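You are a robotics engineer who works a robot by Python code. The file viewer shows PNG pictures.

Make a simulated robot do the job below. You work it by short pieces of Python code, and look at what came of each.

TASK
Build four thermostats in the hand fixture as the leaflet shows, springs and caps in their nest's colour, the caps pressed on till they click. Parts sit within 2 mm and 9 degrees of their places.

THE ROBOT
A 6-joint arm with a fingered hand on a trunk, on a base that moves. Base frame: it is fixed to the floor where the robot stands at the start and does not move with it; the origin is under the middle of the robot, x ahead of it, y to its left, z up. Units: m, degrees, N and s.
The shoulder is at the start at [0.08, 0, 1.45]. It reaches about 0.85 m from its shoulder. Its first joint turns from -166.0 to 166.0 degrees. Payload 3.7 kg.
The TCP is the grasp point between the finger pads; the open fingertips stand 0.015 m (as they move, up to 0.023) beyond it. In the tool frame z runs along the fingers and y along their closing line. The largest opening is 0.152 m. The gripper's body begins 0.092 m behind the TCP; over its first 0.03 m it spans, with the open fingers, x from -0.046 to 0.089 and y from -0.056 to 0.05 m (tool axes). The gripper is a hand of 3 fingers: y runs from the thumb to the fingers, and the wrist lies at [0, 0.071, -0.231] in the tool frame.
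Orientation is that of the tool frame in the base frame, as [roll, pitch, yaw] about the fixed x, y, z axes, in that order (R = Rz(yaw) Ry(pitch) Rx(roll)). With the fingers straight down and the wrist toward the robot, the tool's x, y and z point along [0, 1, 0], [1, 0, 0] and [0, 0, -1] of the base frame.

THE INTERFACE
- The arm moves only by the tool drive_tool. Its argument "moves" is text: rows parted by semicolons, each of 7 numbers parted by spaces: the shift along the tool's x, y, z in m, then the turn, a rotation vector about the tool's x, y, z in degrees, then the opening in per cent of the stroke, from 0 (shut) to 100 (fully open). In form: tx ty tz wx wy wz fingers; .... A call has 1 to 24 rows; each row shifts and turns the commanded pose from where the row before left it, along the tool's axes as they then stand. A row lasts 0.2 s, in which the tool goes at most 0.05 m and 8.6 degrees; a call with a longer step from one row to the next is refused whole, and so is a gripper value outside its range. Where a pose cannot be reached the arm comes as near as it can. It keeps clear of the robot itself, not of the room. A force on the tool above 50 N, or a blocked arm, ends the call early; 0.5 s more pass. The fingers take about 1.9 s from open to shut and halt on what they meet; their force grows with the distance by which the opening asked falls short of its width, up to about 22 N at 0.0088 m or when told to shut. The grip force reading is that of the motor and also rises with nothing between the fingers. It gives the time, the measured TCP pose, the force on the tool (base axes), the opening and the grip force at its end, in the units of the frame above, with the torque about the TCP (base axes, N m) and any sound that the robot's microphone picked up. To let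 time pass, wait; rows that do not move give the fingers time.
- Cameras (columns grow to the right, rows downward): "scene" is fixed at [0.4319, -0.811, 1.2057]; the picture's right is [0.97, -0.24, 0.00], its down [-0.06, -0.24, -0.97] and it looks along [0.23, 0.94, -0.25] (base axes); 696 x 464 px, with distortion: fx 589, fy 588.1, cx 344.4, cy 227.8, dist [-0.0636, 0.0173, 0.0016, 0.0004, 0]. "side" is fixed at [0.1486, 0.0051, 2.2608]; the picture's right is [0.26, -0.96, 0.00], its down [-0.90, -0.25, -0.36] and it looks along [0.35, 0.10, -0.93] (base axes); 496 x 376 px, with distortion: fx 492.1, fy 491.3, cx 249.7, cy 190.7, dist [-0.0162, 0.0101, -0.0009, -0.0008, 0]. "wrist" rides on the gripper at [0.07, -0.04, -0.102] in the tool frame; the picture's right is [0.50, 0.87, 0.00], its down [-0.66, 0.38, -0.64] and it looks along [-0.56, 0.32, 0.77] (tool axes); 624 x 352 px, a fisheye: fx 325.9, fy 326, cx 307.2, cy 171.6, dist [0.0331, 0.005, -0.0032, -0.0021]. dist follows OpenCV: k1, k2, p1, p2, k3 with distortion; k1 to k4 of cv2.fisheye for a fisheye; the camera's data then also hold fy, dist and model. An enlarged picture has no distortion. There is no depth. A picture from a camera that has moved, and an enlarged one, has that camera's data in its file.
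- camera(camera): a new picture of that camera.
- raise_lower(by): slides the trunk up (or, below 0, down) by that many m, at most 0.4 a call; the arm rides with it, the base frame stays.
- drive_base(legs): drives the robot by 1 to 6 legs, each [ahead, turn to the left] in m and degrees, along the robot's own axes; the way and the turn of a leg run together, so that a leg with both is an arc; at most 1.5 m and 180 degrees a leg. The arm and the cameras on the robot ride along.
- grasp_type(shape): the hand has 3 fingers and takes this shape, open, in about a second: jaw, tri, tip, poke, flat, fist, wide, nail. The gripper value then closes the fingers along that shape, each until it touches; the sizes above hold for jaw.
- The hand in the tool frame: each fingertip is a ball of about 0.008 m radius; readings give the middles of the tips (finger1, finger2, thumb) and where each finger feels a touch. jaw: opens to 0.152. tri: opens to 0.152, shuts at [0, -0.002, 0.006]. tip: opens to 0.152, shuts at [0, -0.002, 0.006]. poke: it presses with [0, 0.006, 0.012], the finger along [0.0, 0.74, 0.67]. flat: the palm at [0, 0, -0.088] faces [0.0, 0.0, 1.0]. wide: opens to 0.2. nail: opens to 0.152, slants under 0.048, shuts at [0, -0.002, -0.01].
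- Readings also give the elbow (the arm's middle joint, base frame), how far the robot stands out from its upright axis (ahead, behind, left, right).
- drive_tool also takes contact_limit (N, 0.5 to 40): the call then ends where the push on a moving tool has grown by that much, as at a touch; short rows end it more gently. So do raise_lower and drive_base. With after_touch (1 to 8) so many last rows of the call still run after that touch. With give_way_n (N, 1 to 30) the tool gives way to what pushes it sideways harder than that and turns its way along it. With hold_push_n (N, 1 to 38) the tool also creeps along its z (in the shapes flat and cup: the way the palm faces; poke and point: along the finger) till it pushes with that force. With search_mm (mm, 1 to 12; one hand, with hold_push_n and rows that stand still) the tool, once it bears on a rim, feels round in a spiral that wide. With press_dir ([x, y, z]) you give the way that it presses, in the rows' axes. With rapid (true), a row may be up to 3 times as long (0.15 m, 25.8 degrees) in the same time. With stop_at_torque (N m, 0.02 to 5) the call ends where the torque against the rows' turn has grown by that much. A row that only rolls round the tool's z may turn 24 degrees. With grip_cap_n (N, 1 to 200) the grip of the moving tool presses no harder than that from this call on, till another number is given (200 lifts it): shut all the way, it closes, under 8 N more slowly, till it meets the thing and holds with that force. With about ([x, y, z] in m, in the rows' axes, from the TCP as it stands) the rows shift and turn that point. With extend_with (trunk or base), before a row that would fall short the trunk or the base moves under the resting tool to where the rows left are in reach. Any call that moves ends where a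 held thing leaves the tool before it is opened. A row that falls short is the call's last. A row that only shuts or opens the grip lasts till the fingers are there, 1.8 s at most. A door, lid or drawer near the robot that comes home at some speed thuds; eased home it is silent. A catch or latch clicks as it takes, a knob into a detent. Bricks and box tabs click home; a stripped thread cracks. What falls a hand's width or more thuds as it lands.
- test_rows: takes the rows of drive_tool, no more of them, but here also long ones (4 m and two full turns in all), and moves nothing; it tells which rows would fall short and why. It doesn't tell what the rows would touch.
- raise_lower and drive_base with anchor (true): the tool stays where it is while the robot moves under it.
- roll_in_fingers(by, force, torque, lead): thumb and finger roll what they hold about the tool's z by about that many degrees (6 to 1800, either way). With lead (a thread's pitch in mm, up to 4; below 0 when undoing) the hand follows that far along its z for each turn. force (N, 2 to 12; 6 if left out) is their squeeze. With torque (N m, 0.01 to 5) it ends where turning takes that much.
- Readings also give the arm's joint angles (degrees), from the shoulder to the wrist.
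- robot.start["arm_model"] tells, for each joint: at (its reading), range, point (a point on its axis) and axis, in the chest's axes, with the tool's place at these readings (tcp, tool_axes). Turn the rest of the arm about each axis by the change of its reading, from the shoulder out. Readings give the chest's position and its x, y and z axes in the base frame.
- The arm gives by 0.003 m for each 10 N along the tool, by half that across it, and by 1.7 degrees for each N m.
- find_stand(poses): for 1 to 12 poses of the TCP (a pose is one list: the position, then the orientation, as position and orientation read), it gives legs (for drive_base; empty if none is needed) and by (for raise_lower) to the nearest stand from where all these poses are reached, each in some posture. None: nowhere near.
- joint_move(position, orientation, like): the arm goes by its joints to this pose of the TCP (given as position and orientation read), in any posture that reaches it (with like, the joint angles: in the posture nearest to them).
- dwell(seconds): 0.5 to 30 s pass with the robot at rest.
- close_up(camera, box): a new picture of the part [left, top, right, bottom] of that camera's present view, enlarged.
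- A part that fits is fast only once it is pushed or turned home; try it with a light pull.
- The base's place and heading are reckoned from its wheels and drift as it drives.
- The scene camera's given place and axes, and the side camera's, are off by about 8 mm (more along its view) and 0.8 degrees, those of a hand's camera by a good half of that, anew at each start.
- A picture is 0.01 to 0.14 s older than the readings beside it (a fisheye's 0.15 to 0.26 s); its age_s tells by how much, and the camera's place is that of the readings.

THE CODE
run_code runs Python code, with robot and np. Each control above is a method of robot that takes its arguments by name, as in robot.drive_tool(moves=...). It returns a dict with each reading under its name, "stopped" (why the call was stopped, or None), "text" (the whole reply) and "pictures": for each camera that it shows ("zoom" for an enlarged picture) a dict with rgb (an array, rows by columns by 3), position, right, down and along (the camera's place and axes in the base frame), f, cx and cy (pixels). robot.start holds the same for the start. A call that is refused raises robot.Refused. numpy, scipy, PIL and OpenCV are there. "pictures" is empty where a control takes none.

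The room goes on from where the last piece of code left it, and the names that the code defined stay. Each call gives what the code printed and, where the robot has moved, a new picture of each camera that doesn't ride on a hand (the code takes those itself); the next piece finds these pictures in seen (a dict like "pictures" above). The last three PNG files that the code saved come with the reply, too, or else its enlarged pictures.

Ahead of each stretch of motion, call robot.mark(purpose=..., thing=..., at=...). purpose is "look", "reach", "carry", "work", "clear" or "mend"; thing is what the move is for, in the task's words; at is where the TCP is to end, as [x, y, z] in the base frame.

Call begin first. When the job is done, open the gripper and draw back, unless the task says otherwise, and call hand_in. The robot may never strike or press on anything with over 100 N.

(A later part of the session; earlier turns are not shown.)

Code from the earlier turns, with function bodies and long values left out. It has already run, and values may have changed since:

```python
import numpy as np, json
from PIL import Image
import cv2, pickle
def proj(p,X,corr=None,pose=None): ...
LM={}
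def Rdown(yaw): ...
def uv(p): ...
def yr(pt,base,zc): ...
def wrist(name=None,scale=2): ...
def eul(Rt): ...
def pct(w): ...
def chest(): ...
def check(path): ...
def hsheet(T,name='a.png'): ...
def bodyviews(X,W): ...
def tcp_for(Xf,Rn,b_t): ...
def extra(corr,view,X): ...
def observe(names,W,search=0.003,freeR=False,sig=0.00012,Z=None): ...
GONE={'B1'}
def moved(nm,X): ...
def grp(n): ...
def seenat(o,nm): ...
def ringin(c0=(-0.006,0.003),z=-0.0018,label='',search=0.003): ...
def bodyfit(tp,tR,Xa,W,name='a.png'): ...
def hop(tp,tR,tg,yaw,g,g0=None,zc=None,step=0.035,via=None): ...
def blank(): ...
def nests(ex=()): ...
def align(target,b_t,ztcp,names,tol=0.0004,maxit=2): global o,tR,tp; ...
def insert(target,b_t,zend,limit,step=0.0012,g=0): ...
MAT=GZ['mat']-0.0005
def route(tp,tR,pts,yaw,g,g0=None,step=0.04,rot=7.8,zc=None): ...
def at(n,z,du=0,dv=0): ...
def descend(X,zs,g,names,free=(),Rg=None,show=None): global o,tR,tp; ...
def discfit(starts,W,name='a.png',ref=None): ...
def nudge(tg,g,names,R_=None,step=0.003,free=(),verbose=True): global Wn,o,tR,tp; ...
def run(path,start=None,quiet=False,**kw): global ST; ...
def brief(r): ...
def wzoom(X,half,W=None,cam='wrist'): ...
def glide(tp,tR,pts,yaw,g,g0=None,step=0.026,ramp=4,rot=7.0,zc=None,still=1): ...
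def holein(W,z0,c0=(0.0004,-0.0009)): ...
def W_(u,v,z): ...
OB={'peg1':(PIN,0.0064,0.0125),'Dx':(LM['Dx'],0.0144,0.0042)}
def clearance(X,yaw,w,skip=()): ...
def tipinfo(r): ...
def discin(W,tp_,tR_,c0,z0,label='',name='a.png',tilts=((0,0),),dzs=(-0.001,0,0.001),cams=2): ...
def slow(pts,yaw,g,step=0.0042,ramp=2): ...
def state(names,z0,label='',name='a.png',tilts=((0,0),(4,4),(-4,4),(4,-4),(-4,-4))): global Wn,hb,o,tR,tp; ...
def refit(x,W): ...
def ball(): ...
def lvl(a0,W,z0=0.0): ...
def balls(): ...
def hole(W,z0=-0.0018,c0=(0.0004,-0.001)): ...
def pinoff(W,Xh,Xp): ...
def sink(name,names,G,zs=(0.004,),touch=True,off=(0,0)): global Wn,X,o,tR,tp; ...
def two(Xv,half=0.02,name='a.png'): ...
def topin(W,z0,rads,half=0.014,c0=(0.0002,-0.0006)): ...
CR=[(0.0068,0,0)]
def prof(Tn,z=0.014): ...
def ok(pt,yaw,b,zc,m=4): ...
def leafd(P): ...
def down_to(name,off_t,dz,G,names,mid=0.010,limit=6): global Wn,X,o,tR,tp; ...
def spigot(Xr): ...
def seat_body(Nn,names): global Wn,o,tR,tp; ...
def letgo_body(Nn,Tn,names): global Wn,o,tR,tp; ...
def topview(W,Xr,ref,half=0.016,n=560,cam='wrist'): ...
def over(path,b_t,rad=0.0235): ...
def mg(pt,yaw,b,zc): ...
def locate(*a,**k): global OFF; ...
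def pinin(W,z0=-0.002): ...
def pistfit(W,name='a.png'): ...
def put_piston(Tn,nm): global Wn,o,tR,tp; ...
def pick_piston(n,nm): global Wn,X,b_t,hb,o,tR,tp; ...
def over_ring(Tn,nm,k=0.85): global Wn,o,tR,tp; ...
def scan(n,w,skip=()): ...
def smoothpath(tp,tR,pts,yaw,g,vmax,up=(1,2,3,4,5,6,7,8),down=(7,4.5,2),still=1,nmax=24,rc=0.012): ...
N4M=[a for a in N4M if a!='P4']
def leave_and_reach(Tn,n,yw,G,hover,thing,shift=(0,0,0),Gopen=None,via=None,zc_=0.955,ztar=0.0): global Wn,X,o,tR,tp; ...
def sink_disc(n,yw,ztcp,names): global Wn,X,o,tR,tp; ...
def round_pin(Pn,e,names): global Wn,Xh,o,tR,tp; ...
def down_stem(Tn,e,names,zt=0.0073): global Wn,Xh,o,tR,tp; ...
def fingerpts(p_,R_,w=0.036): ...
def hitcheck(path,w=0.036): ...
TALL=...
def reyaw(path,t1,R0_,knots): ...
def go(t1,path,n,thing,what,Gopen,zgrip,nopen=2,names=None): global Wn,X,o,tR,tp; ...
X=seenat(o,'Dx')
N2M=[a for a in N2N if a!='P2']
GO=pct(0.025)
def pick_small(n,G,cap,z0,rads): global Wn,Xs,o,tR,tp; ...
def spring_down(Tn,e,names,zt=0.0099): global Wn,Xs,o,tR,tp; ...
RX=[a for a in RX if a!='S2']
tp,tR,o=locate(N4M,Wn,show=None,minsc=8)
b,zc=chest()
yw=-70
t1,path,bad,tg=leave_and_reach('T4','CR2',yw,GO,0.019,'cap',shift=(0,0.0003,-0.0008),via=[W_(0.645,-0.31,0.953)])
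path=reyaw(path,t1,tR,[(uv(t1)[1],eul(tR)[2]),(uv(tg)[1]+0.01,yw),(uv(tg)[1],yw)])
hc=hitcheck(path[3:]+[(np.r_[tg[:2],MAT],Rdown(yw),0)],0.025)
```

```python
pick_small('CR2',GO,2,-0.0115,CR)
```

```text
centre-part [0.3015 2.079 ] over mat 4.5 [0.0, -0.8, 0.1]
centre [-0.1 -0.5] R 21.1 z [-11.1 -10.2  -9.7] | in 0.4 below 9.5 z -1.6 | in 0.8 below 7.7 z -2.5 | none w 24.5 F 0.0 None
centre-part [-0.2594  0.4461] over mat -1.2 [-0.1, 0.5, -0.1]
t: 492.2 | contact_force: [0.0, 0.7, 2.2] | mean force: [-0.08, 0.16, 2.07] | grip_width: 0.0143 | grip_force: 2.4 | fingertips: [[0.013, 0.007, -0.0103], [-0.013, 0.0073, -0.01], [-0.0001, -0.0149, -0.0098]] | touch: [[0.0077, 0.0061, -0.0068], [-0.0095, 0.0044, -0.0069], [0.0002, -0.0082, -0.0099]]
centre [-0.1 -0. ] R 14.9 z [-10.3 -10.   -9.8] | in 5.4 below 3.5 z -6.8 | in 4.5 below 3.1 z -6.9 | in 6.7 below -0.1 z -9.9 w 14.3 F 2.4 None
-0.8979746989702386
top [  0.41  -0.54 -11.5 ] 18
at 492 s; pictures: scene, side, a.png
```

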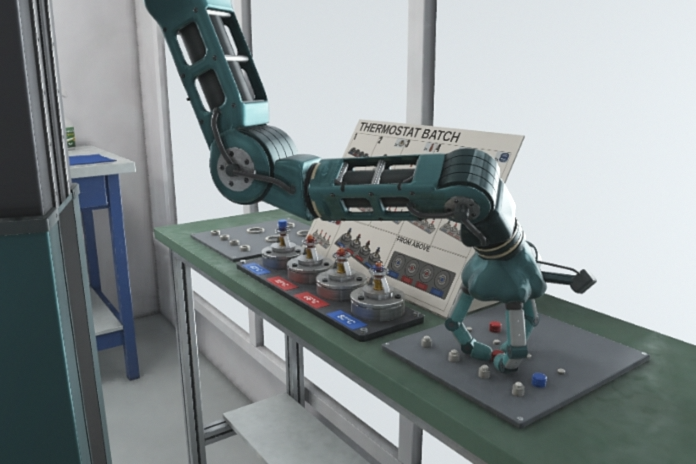

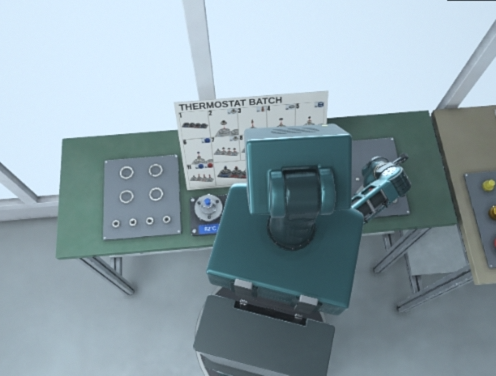

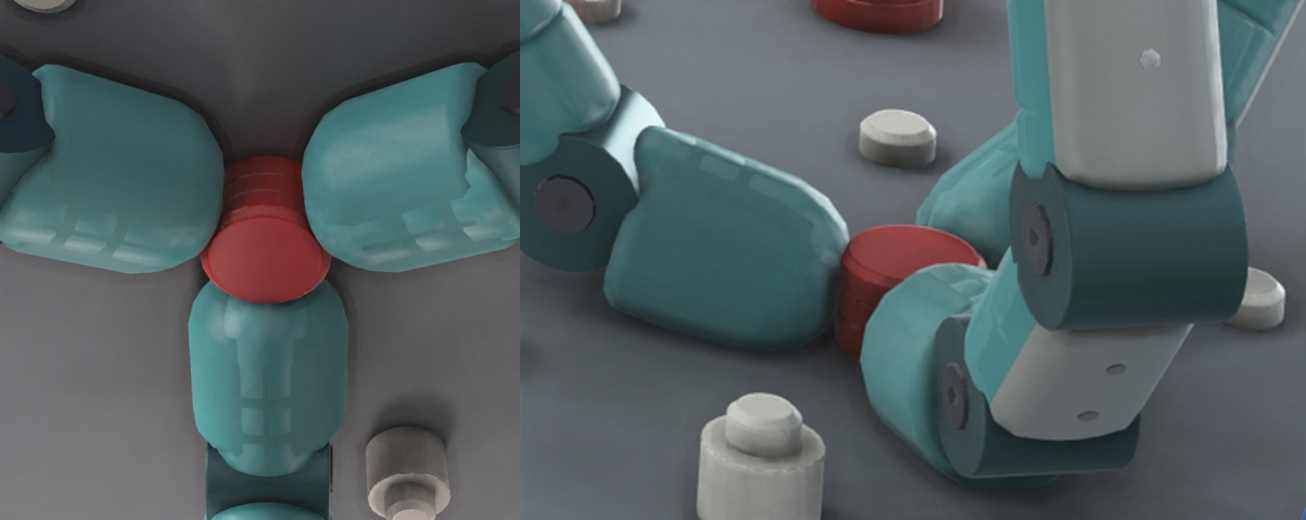

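```python
GONE.add('CR2'); OB.pop('CR2'); RX=[a for a in RX if a!='CR2']
robot.mark(purpose='carry',thing='red cap to nest 2',at=[float(x) for x in LM['T2']+[0,0,0.022]])
b_t=np.array([0.0002,-0.0009,-0.0015]); yw=-22
tg=LM['P2']+[0,0,0.0052]-Rdown(yw)@b_t
path,bad=smoothpath(tp,tR,[tp+[0,0,0.028],W_(0.658,-0.40,0.925),W_(0.645,-0.305,0.951),W_(0.642,-0.13,0.951),np.r_[tg[:2],0.947]+[0.002,-0.006,0],tg],yw,0,31,up=(1,2,4,8,13,19,25),down=(24,16,9,4,1.5),still=1,rc=0.016)
path=reyaw(path,tp,tR,[(-0.47,eul(tR)[2]),(-0.455,eul(tR)[2]),(-0.25,-46),(-0.075,yw),(-0.06,yw)]); hc=hitcheck(path,0.014); print(hc,len(path))
assert not check(path) and len(path)<=24 and hc.get('leaf',99)>12 and hc['pist4']>8 and hc['pist3']>8
r=run(path,start=(tp,tR),quiet=None); tipinfo(r)
Wn=wrist(); tp,tR,o=locate(N2M,Wn,show=None,minsc=8)
Xs,im=topin(Wn,-0.0118,CR); two(LM['P2']+[0,0,0.003],0.016); print('cap-pin',(tp+tR@b_t-LM['P2'])*1000); Image.fromarray(im).save('b.png')
```

```text
rows 24 L 442 vmax 29.3 []
margin 12 max turn 4.0 []
{'pist2': 7, 'pist3': 12, 'pist4': 12, 'disc2': 17, 'disc3': 25, 'disc4': 25} 24
centre [-0.1 -0.6] R 15.2 z [-10.3 -10.  -11. ] | in 6.8 below 1.1 z -9.2 | in 6.2 below 1.2 z -8.8 | in 7.4 below 0.7 z -10.3 w 14.4 F 1.9 None
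tool [0.6262 0.1577 0.9418] [-179.9     0.15  -22.35] vs reading [0.1 1.7 0.6] resid {'n1b': (-0.1, 0.1), 'n1c': (0.2, 0.0), 'n2b': (0.0, -0.1), 'n2c': (-0.2, 0.1), 'n3a': (-0.0, -0.1), 'n3b': (0.0, -0.0), 'n3c': (0.0, -0.1), 'n4a': (-0.1, -0.0), 'n4c': (0.0, 0.1), 'FRn': (0.0, 0.1), 'FLf': (-0.0, -0.0), 'H4': (0.1, -0.1), 'H3': (0.0, -0.1)}
top [ -0.01  -0.63 -11.8 ] 20
cap-pin [ 1.9454 -3.2853  4.9886]
at 497 s; pictures: scene, side, a.png, b.png
```

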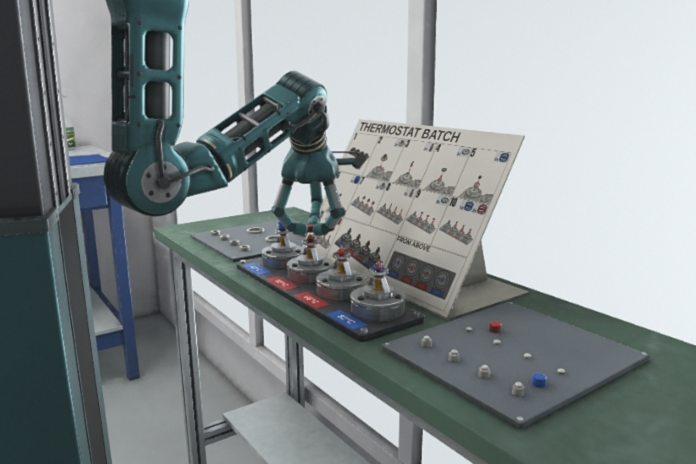

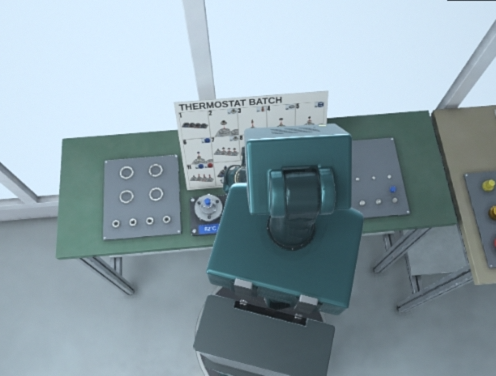

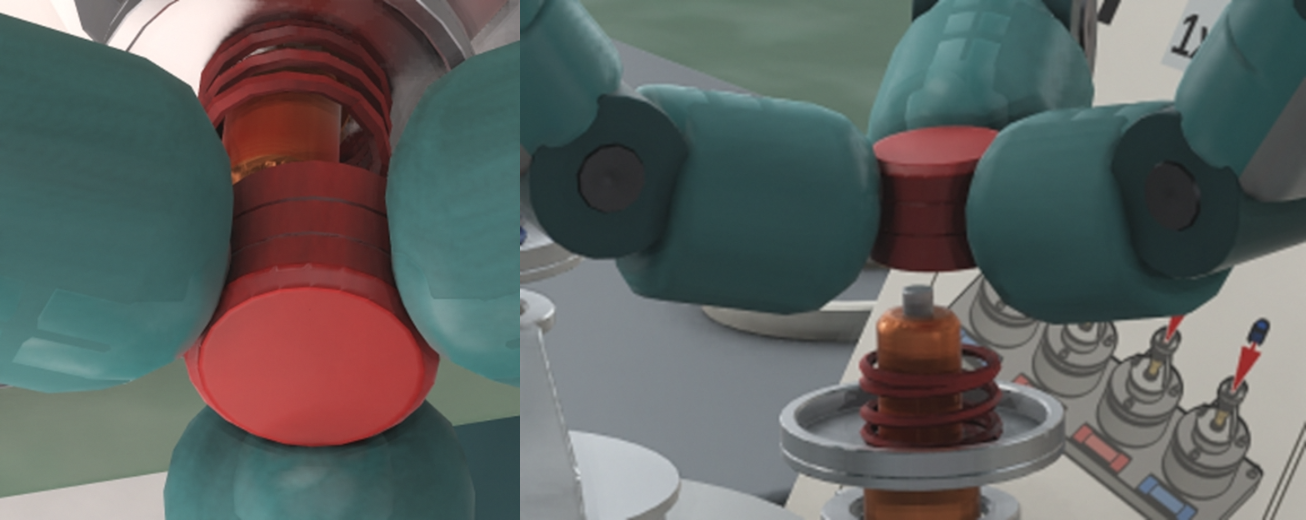

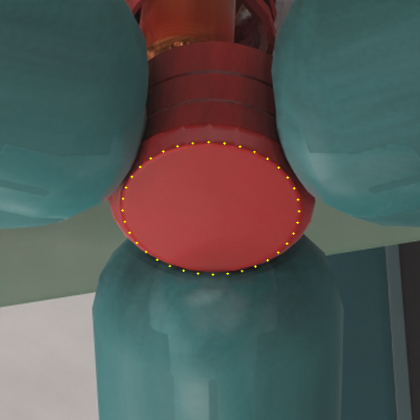

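```python
b_t=np.array([0.0,-0.0007,-0.0016])
def over_pin(Pn,names,k=0.85,h1=0.0005,extra=(0,0,0)):
    global tp,tR,o,Wn,Xs
    e=np.r_[(LM[Pn]-(tp+tR@b_t))[:2],0]*k+extra; h=(tp+tR@b_t-LM[Pn])[2]
    r=run([(tp+e*f-[0,0,(h-h1)*g_],tR,0) for f,g_ in ((0.6,0.25),(1,0.6),(1,1),(1,1))],start=(tp,tR),quiet=None)
    Wn=wrist(); tp,tR,o=locate(names,Wn,show=None,minsc=8,verbose=False); Xs,im=topin(Wn,-0.0118,CR); print('cap-pin',(tp+tR@b_t-LM[Pn])*1000); two(LM[Pn],0.016)
over_pin('P2',N2M)
```

```text
top [ -0.24  -0.66 -11.8 ] 20
cap-pin [0.3201 0.5555 0.9413]
at 499 s; pictures: scene, side, a.png
```

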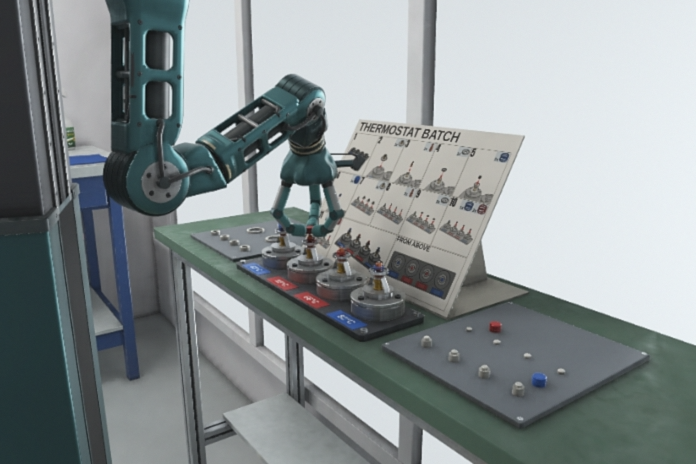

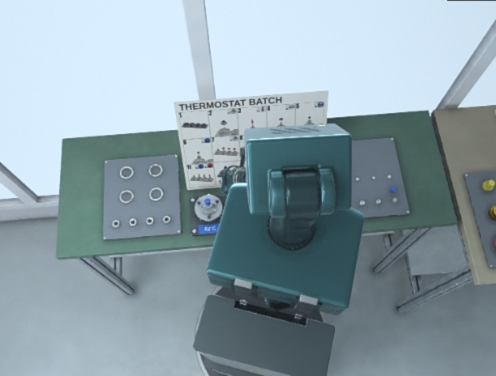

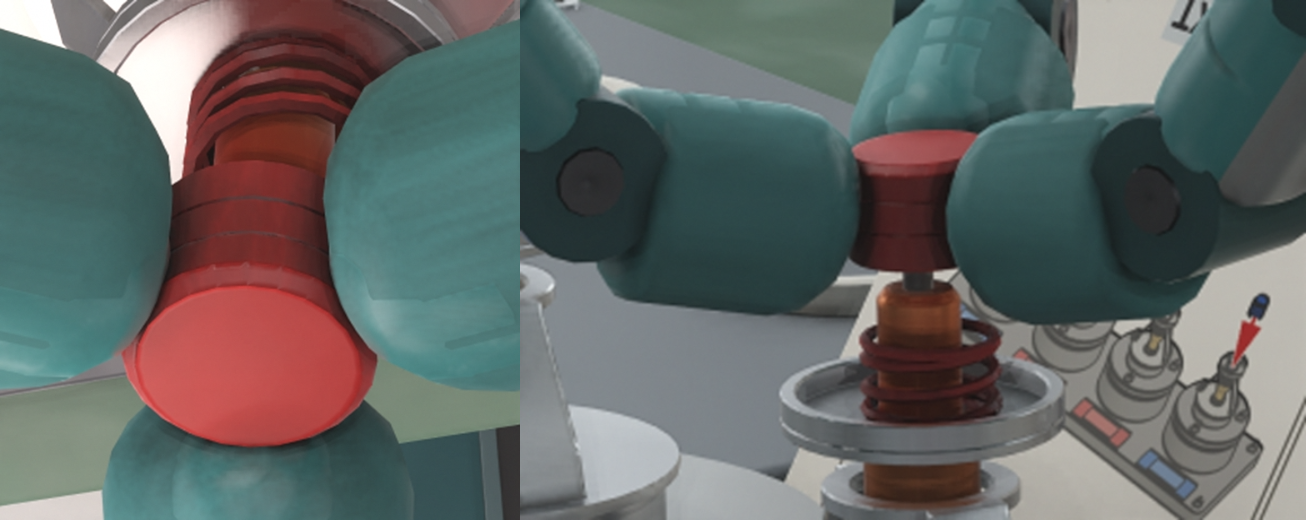

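```python
def press_cap(Tn,e,names,zt=0.0131,limit=2.5):
    global tp,tR,o,Wn,Xs
    robot.mark(purpose='work',thing='cap',at=[float(x) for x in np.r_[tp[:2]+e[:2],LM[Tn][2]+0.015]])
    D_=tp[2]-(LM[Tn][2]+zt); n=int(np.ceil(D_/0.001))
    r=run([(tp+e-[0,0,D_*(i+1)/n],tR,0) for i in range(n)]+[(tp+e-[0,0,D_],tR,0)],start=(tp,tR),contact_limit=limit); tipinfo(r)
    Wn=wrist(); tp,tR,o=locate(names,Wn,show=None,minsc=8,verbose=False); Xs,im=topin(Wn,-0.0118,CR)
    print('tcp-ring',(tp-LM[Tn])*1000); two(LM[Tn]+[0,0,0.018],0.018); Image.fromarray(prof(Tn)).save('b.png'); return r
r=press_cap('T2',np.array([-0.0002,-0.0005,0]),N2M)
```

```text
t: 501.2 | contact_force: [0.2, -0.2, 2.7] | grip_width: 0.0147 | grip_force: 2.1 | fingertips: [[0.0132, 0.0085, -0.0115], [-0.0133, 0.0074, -0.0111], [-0.0005, -0.0158, -0.011]] | touch: [[0.0075, 0.0035, -0.0101], [-0.0075, 0.0031, -0.0102], [0.0, -0.0089, -0.0108]] | heard: snap
centre [ 0.3 -0.2] R 15.6 z [-11.5 -11.1 -11. ] | in 7.6 below 1.4 z -10.1 | in 7.2 below 0.9 z -10.2 | in 6.9 below 0.2 z -10.8 w 14.7 F 2.1 None
top [ -0.72  -0.36 -11.8 ] 18
tcp-ring [-0.7252  0.1826 14.2029]
at 501 s; pictures: scene, side, a.png, b.png
```

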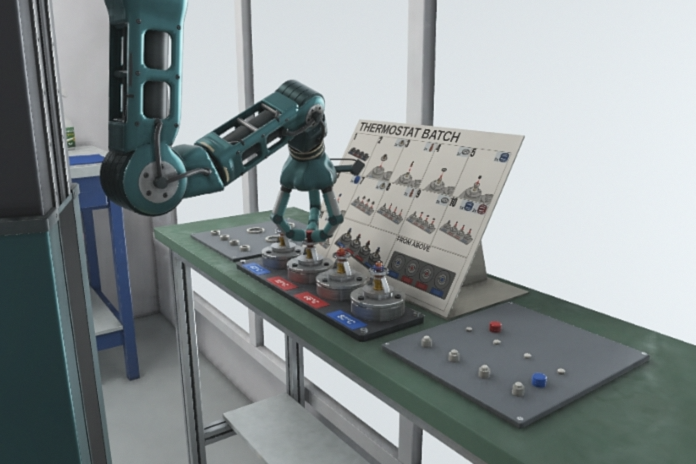

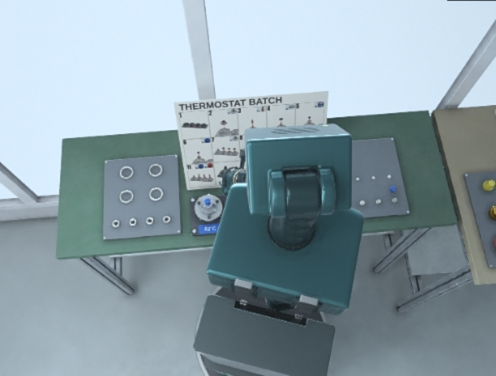

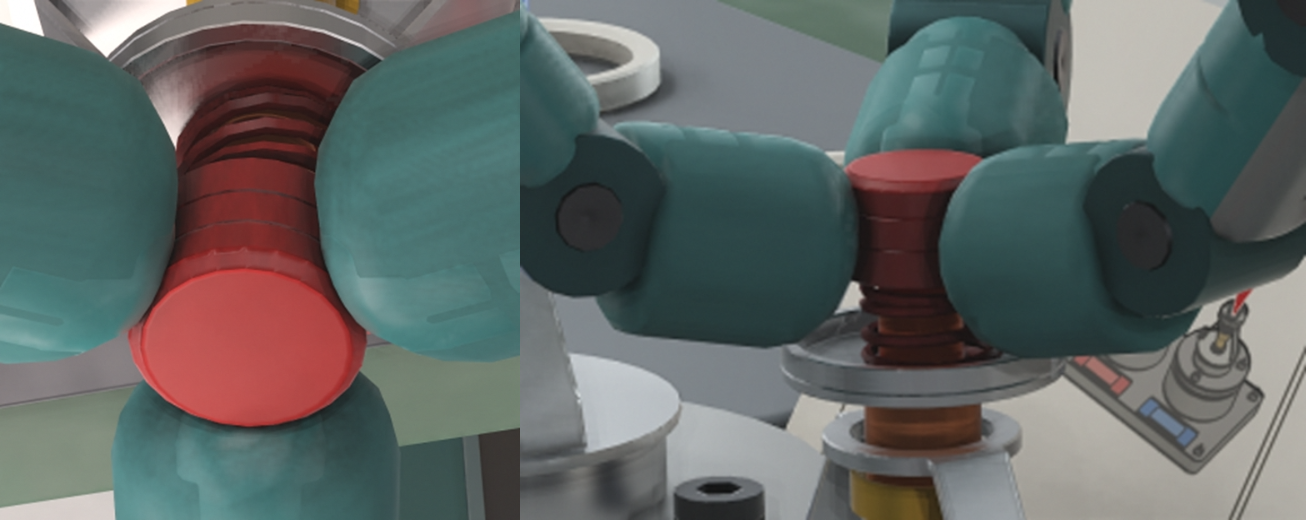

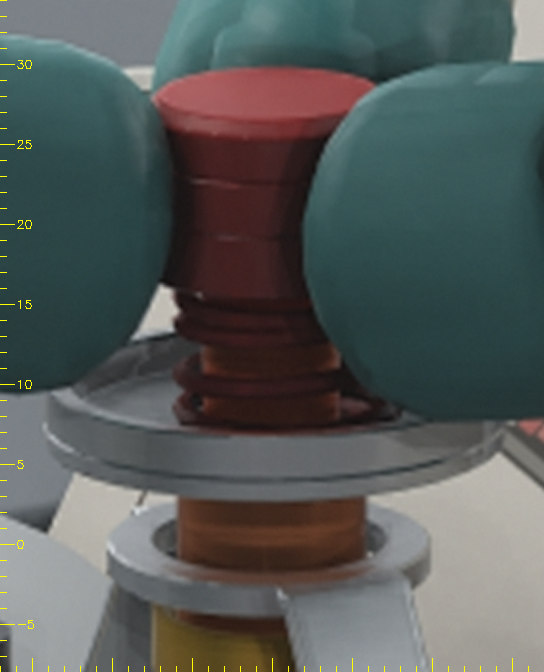

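```python
def pull(Tn,names,dz=0.0042):
    global tp,tR,o,Wn,tp0
    tp0=tp.copy(); im0=prof(Tn)
    r=run([(tp+[0,0,dz*f],tR,0) for f in (0.25,0.55,0.85,1,1)],start=(tp,tR),contact_limit=None) if False else run([(tp+[0,0,dz*f],tR,0) for f in (0.25,0.55,0.85,1,1)],start=(tp,tR))
    Wn=wrist(); tp,tR,o=locate(names,Wn,show=None,minsc=8,verbose=False); print('tcp-ring',(tp-LM[Tn])*1000)
    hsheet([im0,prof(Tn)],'a.png')
pull('T2',N2M)
```

```text
t: 502.7 | contact_force: [0.0, -0.1, -1.1] | grip_width: 0.0148 | grip_force: 1.8 | fingertips: [[0.0131, 0.0065, -0.0099], [-0.0133, 0.0074, -0.0111], [-0.0005, -0.0158, -0.011]] | touch: [[0.0077, 0.0039, -0.0106], [-0.0066, 0.0038, -0.0093], [0.0003, -0.008, -0.0114]]
tcp-ring [-0.2065  0.411  16.6903]
at 503 s; pictures: scene, side, a.png
```

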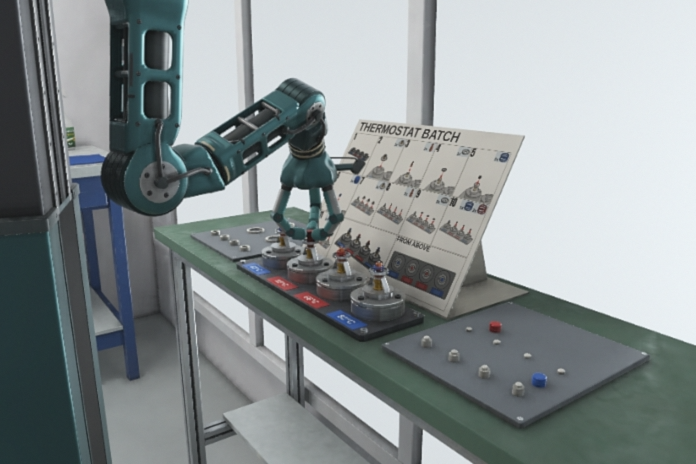

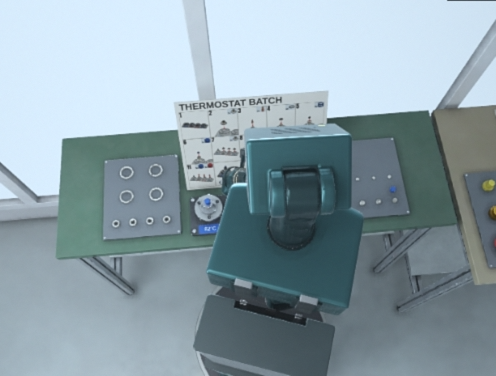

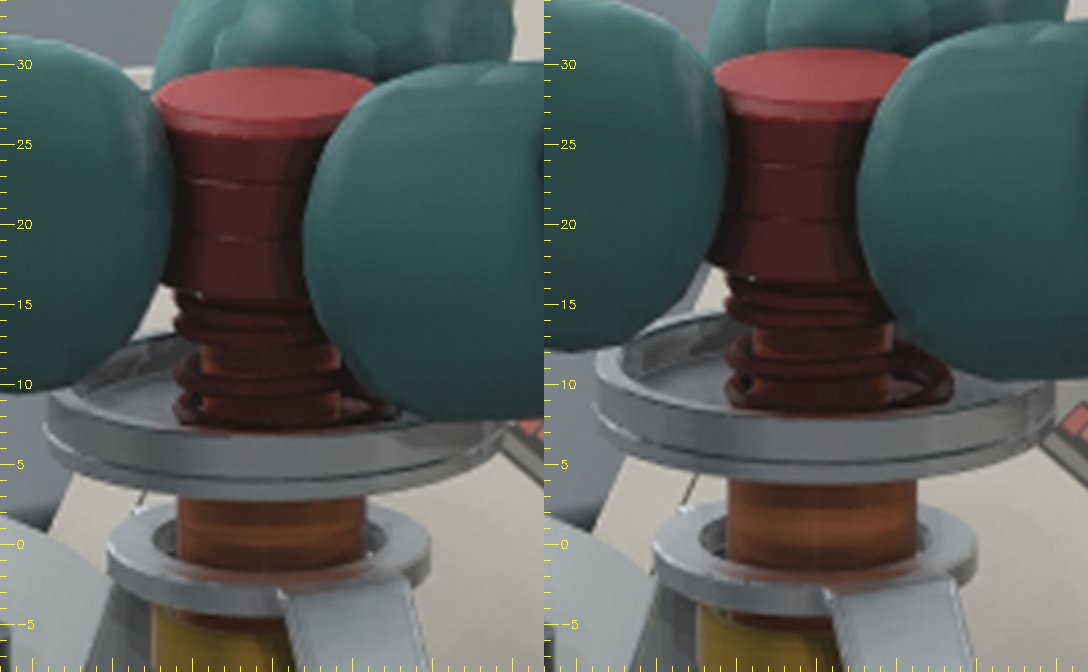

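```python
r=run([(tp-[0,0,dz],tR,0) for dz in (0.0012,0.0025,0.0034,0.0034)],start=(tp,tR),contact_limit=3)
Wn=wrist(); tp,tR,o=locate(N2M,Wn,show=None,minsc=8,verbose=False); print('tcp-ring',(tp-LM['T2'])*1000)
TALL=[t for t in TALL if t[0]!='pist2']+[('cap2',LM['T2'],0.008,0.9425)]
yw=-16; G28=pct(0.028)
t1,path,bad,tg=leave_and_reach('T2','CR1',yw,GO,0.019,'cap',shift=(0,0,0.0003),via=[W_(0.642,-0.27,0.956),W_(0.66,-0.36,0.945),W_(0.70,-0.405,0.92)],zc_=0.958)
path=[(p_,R_,G28 if i<4 else GO) for i,(p_,R_,g_) in enumerate(path)]
path=reyaw(path,t1,tR,[(uv(t1)[1],eul(tR)[2]),(-0.24,-42),(-0.31,-42),(-0.40,yw),(uv(tg)[1]-0.005,yw)]); hc=hitcheck(path[3:]+[(np.r_[tg[:2],MAT],Rdown(yw),0)],0.025); print(hc,len(path))
print([(np.round(uv(p_),3).tolist(),round(eul(R_)[2]),hitcheck([(p_,R_,0)],0.025).get('leaf')) for p_,R_,_ in path[9:]])
Image.fromarray(prof('T2')).save('a.png')
```

```text
t: 503.8 | contact_force: [-0.1, 0.0, 1.8] | grip_width: 0.0148 | grip_force: 2.3 | fingertips: [[0.0131, 0.0074, -0.0113], [-0.0133, 0.0074, -0.0111], [-0.0005, -0.0158, -0.011]] | touch: [[0.0073, 0.0039, -0.0114], [-0.0068, 0.0043, -0.0108], [0.0004, -0.0078, -0.0106]]
tcp-ring [-0.788   0.7941 14.3524]
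rows 21 L 444 vmax 38.6 [(9, array([  24.,    2.,  119.,   46., -116.,  108.])), (10, array([  28.,    7.,  112.,   46., -117.,  103.])), (11, array([  31.,   12.,  104.,   45., -117.,   98.]))]
margin -1 [('pist3', 18), ('pist4', 15), ('disc2', 8), ('disc3', 32), ('disc4', 24), ('nest1', 40), ('nest2', 40), ('nest3', 40), ('nest4', 56), ('cap2', -9)] leaf 0.023
[[0.0, -0.0, 4.0], [0.0, -0.0, 13.0], [0.0, -1.0, 25.0], [6.0, -15.0, 28.0], [14.0, -36.0, 28.0]]
margin 2 max turn 8.4 []
{'leaf': 13, 'pist3': 18, 'pist4': 19, 'disc4': 30, 'cap2': 16} 21
[([0.646, -0.289, 0.954], -41, None), ([0.653, -0.327, 0.949], -36, None), ([0.663, -0.363, 0.943], -27, None), ([0.687, -0.39, 0.928], -20, None), ([0.707, -0.405, 0.915], -17, 23), ([0.725, -0.405, 0.904], -16, 13), ([0.732, -0.405, 0.892], -16, 14), ([0.732, -0.405, 0.884], -16, 16), ([0.732, -0.405, 0.879], -16, 17), ([0.732, -0.405, 0.877], -16, 17), ([0.732, -0.405, 0.877], -16, 17), ([0.732, -0.405, 0.877], -16, 17)]
at 504 s; pictures: scene, side, a.png
```

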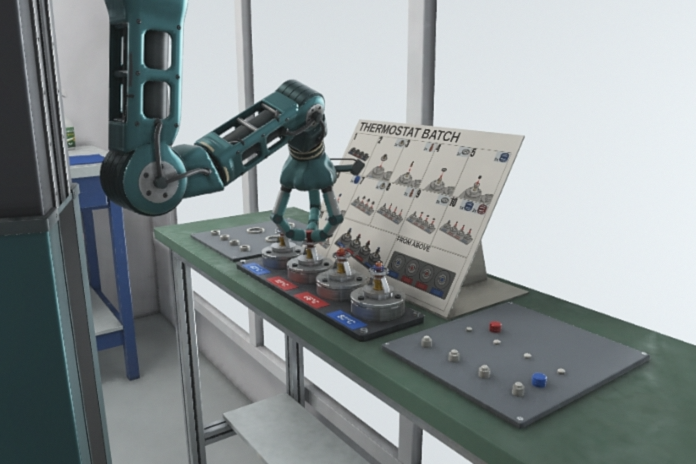

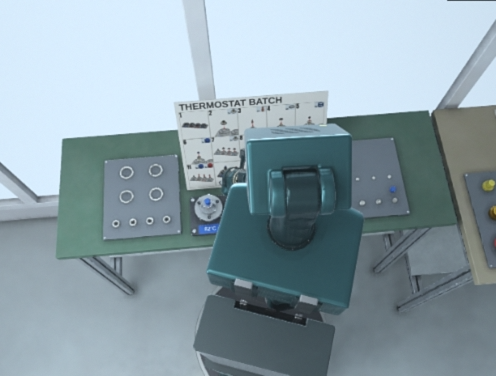

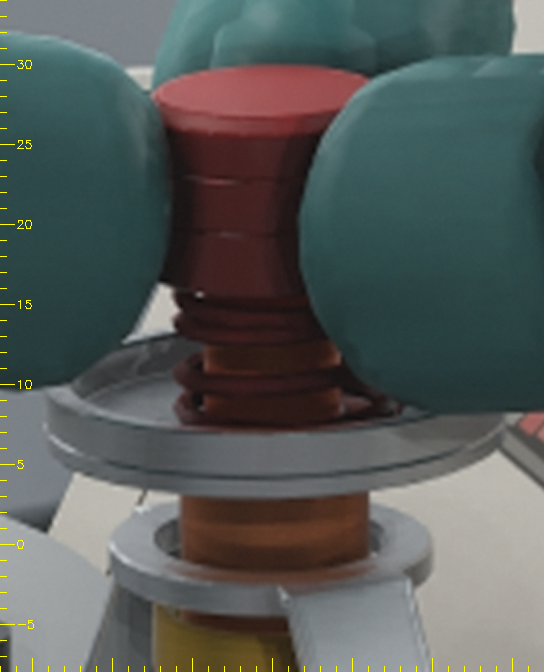

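```python
z=wzoom(tp+[0,0,0.06],0.11,cam='scene'); im=z['rgb'].copy()
for a in (-90,30,150):
    e=np.array([np.cos(np.radians(a)),np.sin(np.radians(a)),0])
    for r_ in np.arange(0.02,0.081,0.01):
        for h_ in np.arange(0.01,0.111,0.01):
            if a==150:
                q=proj(z,tp+tR@(e*r_+[0,0,-h_])); cv2.circle(im,(int(q[0]),int(q[1])),2 if (round(r_*100)==5 or round(h_*100)==5) else 1,(255,255,0),-1)
Image.fromarray(im).resize((1392,928)).save('a.png')
```

```text
at 504 s; pictures: a.png
```

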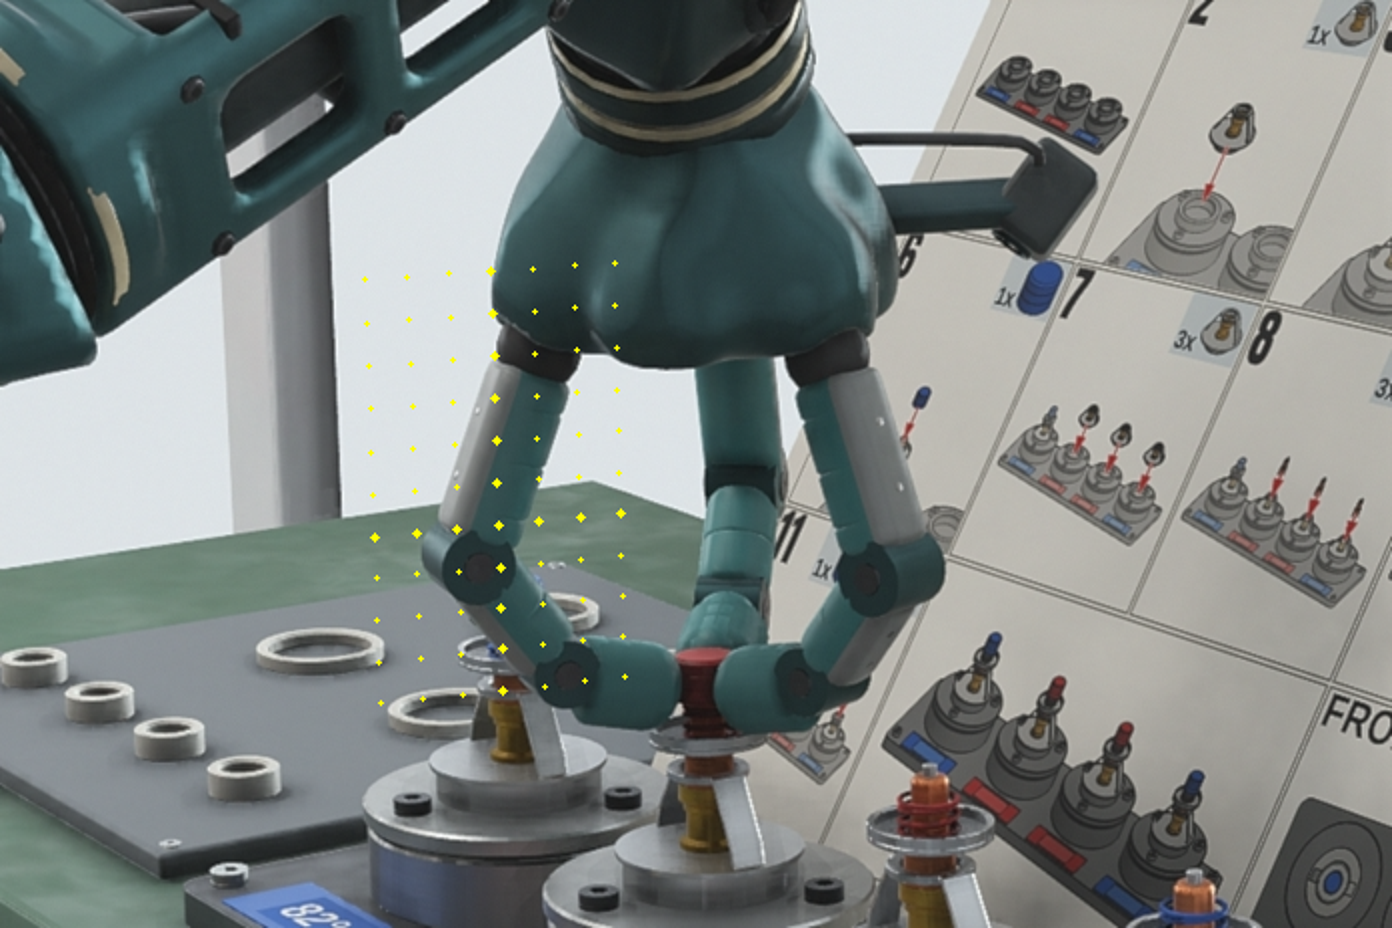

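```python
yw=-19
t1,path,bad,tg=leave_and_reach('T2','CR1',yw,GO,0.019,'cap',shift=(0,0,0.0003),via=[W_(0.642,-0.28,0.955),W_(0.655,-0.37,0.932),W_(0.695,-0.412,0.912)],zc_=0.958)
path=[(p_,R_,G28 if i<4 else GO) for i,(p_,R_,g_) in enumerate(path)]
path=reyaw(path,t1,tR,[(uv(t1)[1],eul(tR)[2]),(-0.22,-41),(-0.31,-41),(-0.404,yw),(-0.42,yw)]); hc=hitcheck(path[3:]+[(np.r_[tg[:2],MAT],Rdown(yw),0)],0.025); print(hc,len(path))
mm=min(mg(p_,eul(R_)[2],*chest())[0] for p_,R_,g_ in path); mt=np.abs(np.diff([eul(R_)[2] for _,R_,_ in path])).max()
assert not check(path) and len(path)<=24 and min(hc.values())>12 and mm>=2 and mt<8.4
go(t1,path,'CR1','red cap','cap in nest 2',G28,MAT-0.001)
hsheet([prof('T1'),prof('T2')],'b.png'); two(X,0.06,'c.png')
```

```text
rows 21 L 451 vmax 39.2 [(9, array([  25.,    2.,  119.,   45., -115.,  109.])), (10, array([  29.,    6.,  111.,   45., -116.,  103.])), (11, array([  33.,   11.,  103.,   44., -115.,   97.]))]
margin -1 [('pist3', 17), ('pist4', 13), ('disc2', 8), ('disc3', 31), ('disc4', 27), ('nest1', 40), ('nest2', 40), ('nest3', 40), ('nest4', 48), ('cap2', -9)] leaf 0.029
[[0.0, -0.0, 4.0], [0.0, -0.0, 13.0], [0.0, -1.0, 25.0], [6.0, -16.0, 28.0], [14.0, -37.0, 28.0]]
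margin 4 max turn 7.2 []
{'leaf': 16, 'pist3': 18, 'pist4': 19, 'disc4': 29, 'cap2': 16} 21
centre [-0.1  0.4] R 21.7 z [ -9.9  -9.4 -10.3] w 27.1 F 0.0 None
[0.3, 0.2, -0.3] [-179.8, -0.1, -19.2]
tool [ 0.8279 -0.122   0.8754] [-179.81    0.26  -19.09] vs reading [-1.1  2.7  0.5] resid {'CR1': (-0.7, 0.0), 'CB2': (-0.4, -0.4), 'mRnl': (-0.0, -0.0), 'mRnr': (0.2, 0.2), 'FRf': (0.0, -0.1), 'FRn': (-0.0, 0.2), 'G2': (0.0, 0.1)}
part in tool [-0.1631  1.0793  7.1882] True over mat 17.31002495064815
at 510 s; pictures: scene, side, a.png, b.png, c.png
```

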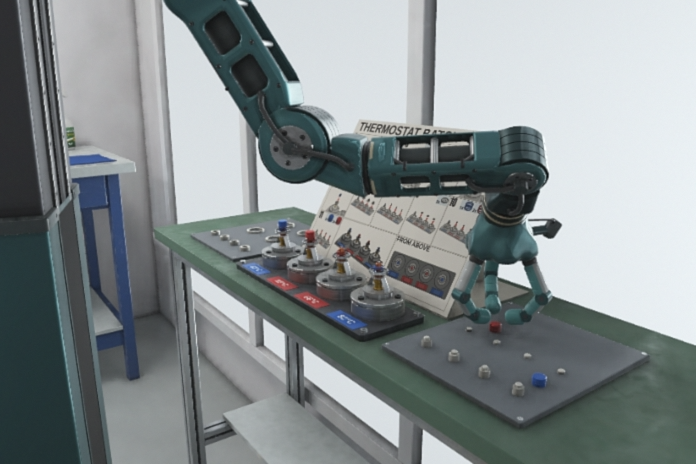

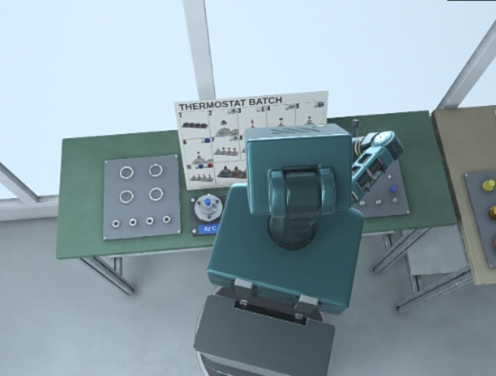

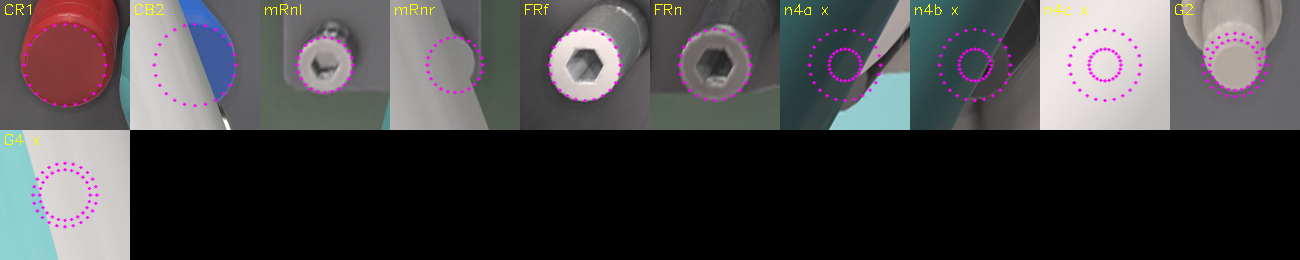

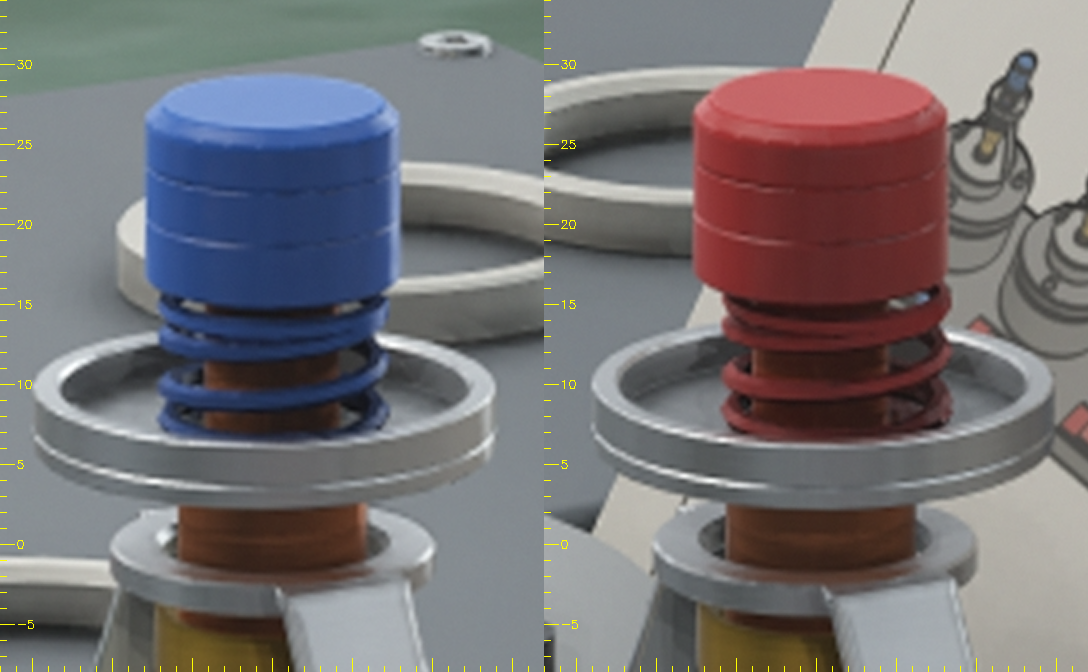

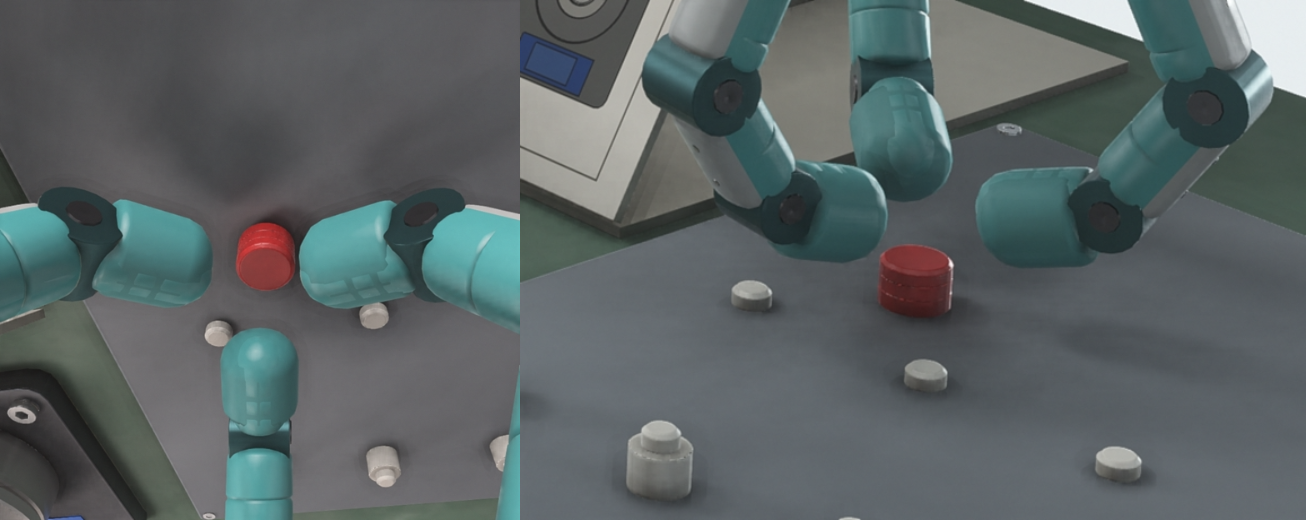

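```python
RX=[a for a in RX if a not in ('mRnr',)]
pick_small('CR1',GO,2,-0.0115,CR)
```

```text
centre-part [ 0.2556 -0.8466] over mat 4.7 [0.0, 0.5, 0.3]
centre [ 0.3 -0.2] R 20.8 z [ -9.4 -10.4 -10. ] w 25.5 F 0.1 None
centre-part [-0.0952  0.4382] over mat 0.1 [-0.3, -0.3, -0.6]
t: 513.1 | contact_force: [0.2, -0.3, -0.1] | mean force: [0.15, 0.02, 0.31] | grip_width: 0.0137 | grip_force: 2.5 | fingertips: [[0.0126, 0.0077, -0.0091], [-0.0134, 0.0071, -0.0106], [-0.0004, -0.0162, -0.0099]] | touch: [[0.007, 0.0036, -0.0099], [-0.0061, 0.0033, -0.0103], [0.0003, -0.0089, -0.0094]]
centre [-0.2 -0.8] R 15.4 z [ -9.1 -10.6  -9.9] | in 6.9 below -0.8 z -9.9 | in 8.2 below 0.3 z -10.3 | in 7.3 below 0.5 z -9.4 w 13.7 F 2.5 None
-0.25329424807829515
top [  0.22  -1.83 -11.5 ] 17
at 513 s; pictures: scene, side, a.png
```

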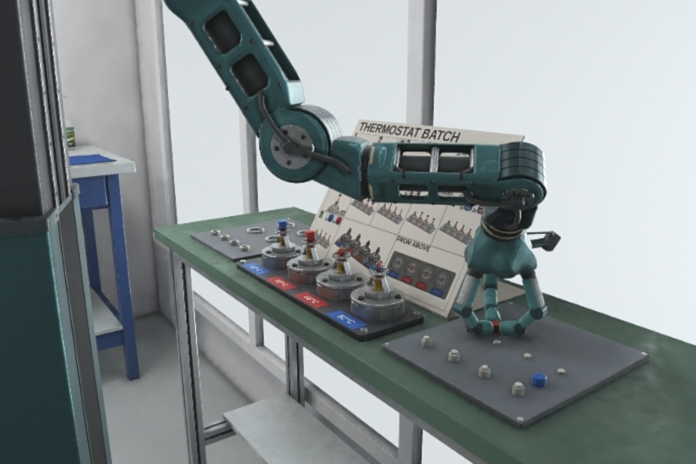

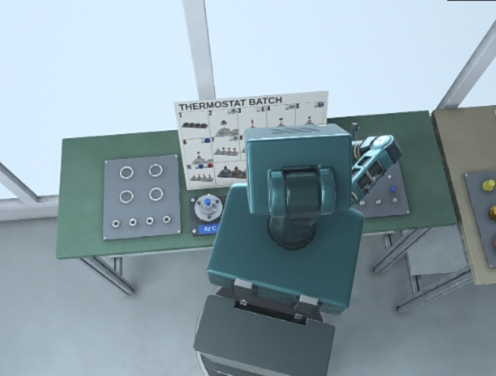

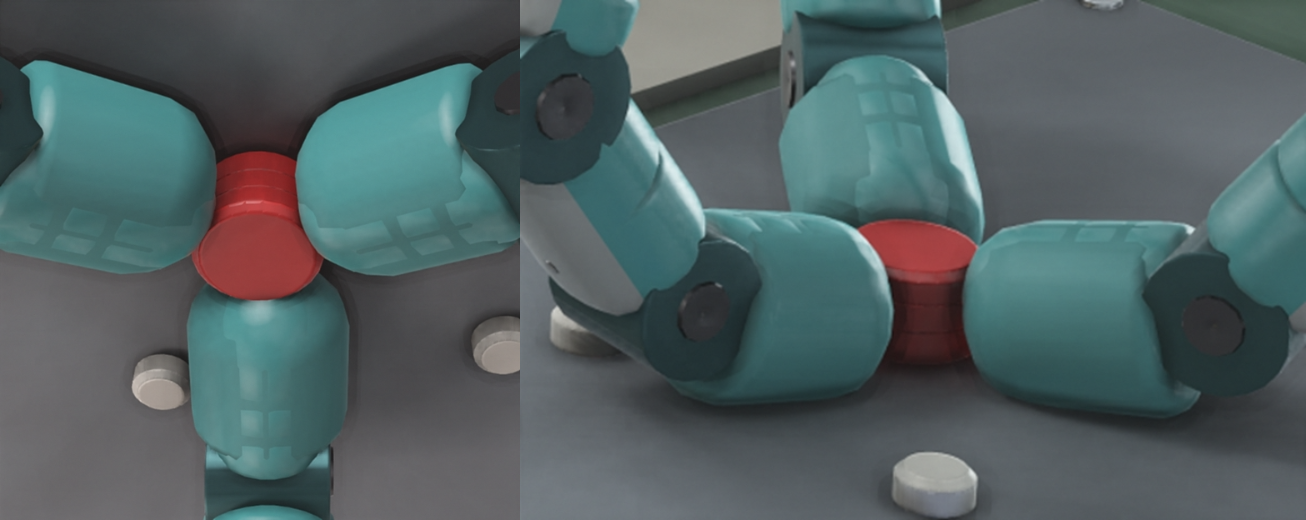

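```python
GONE.add('CR1'); OB.pop('CR1'); RX=[a for a in RX if a!='CR1']
robot.mark(purpose='carry',thing='red cap to nest 3',at=[float(x) for x in LM['T3']+[0,0,0.022]])
r=run([(tp+[0,0,dz],tR,0) for dz in (0.001,0.003,0.005,0.0062,0.0062)],start=(tp,tR),quiet=None); tipinfo(r)
Wn=wrist(); tp,tR,o=locate(RX,Wn,show=None,minsc=8,verbose=False); print((tp[2]-MAT)*1000)
Xs,im=topin(Wn,-0.0115,CR); two(X,0.03)
```

```text
centre [-0.2 -0.8] R 15.4 z [ -9.1 -10.6  -9.9] | in 8.1 below -0.4 z -9.5 | in 7.2 below 0.8 z -9.8 | in 7.4 below 1.1 z -8.8 w 13.2 F 1.6 None
4.5498101255561085
top [  0.42  -1.86 -11.5 ] 17
at 514 s; pictures: scene, side, a.png
```

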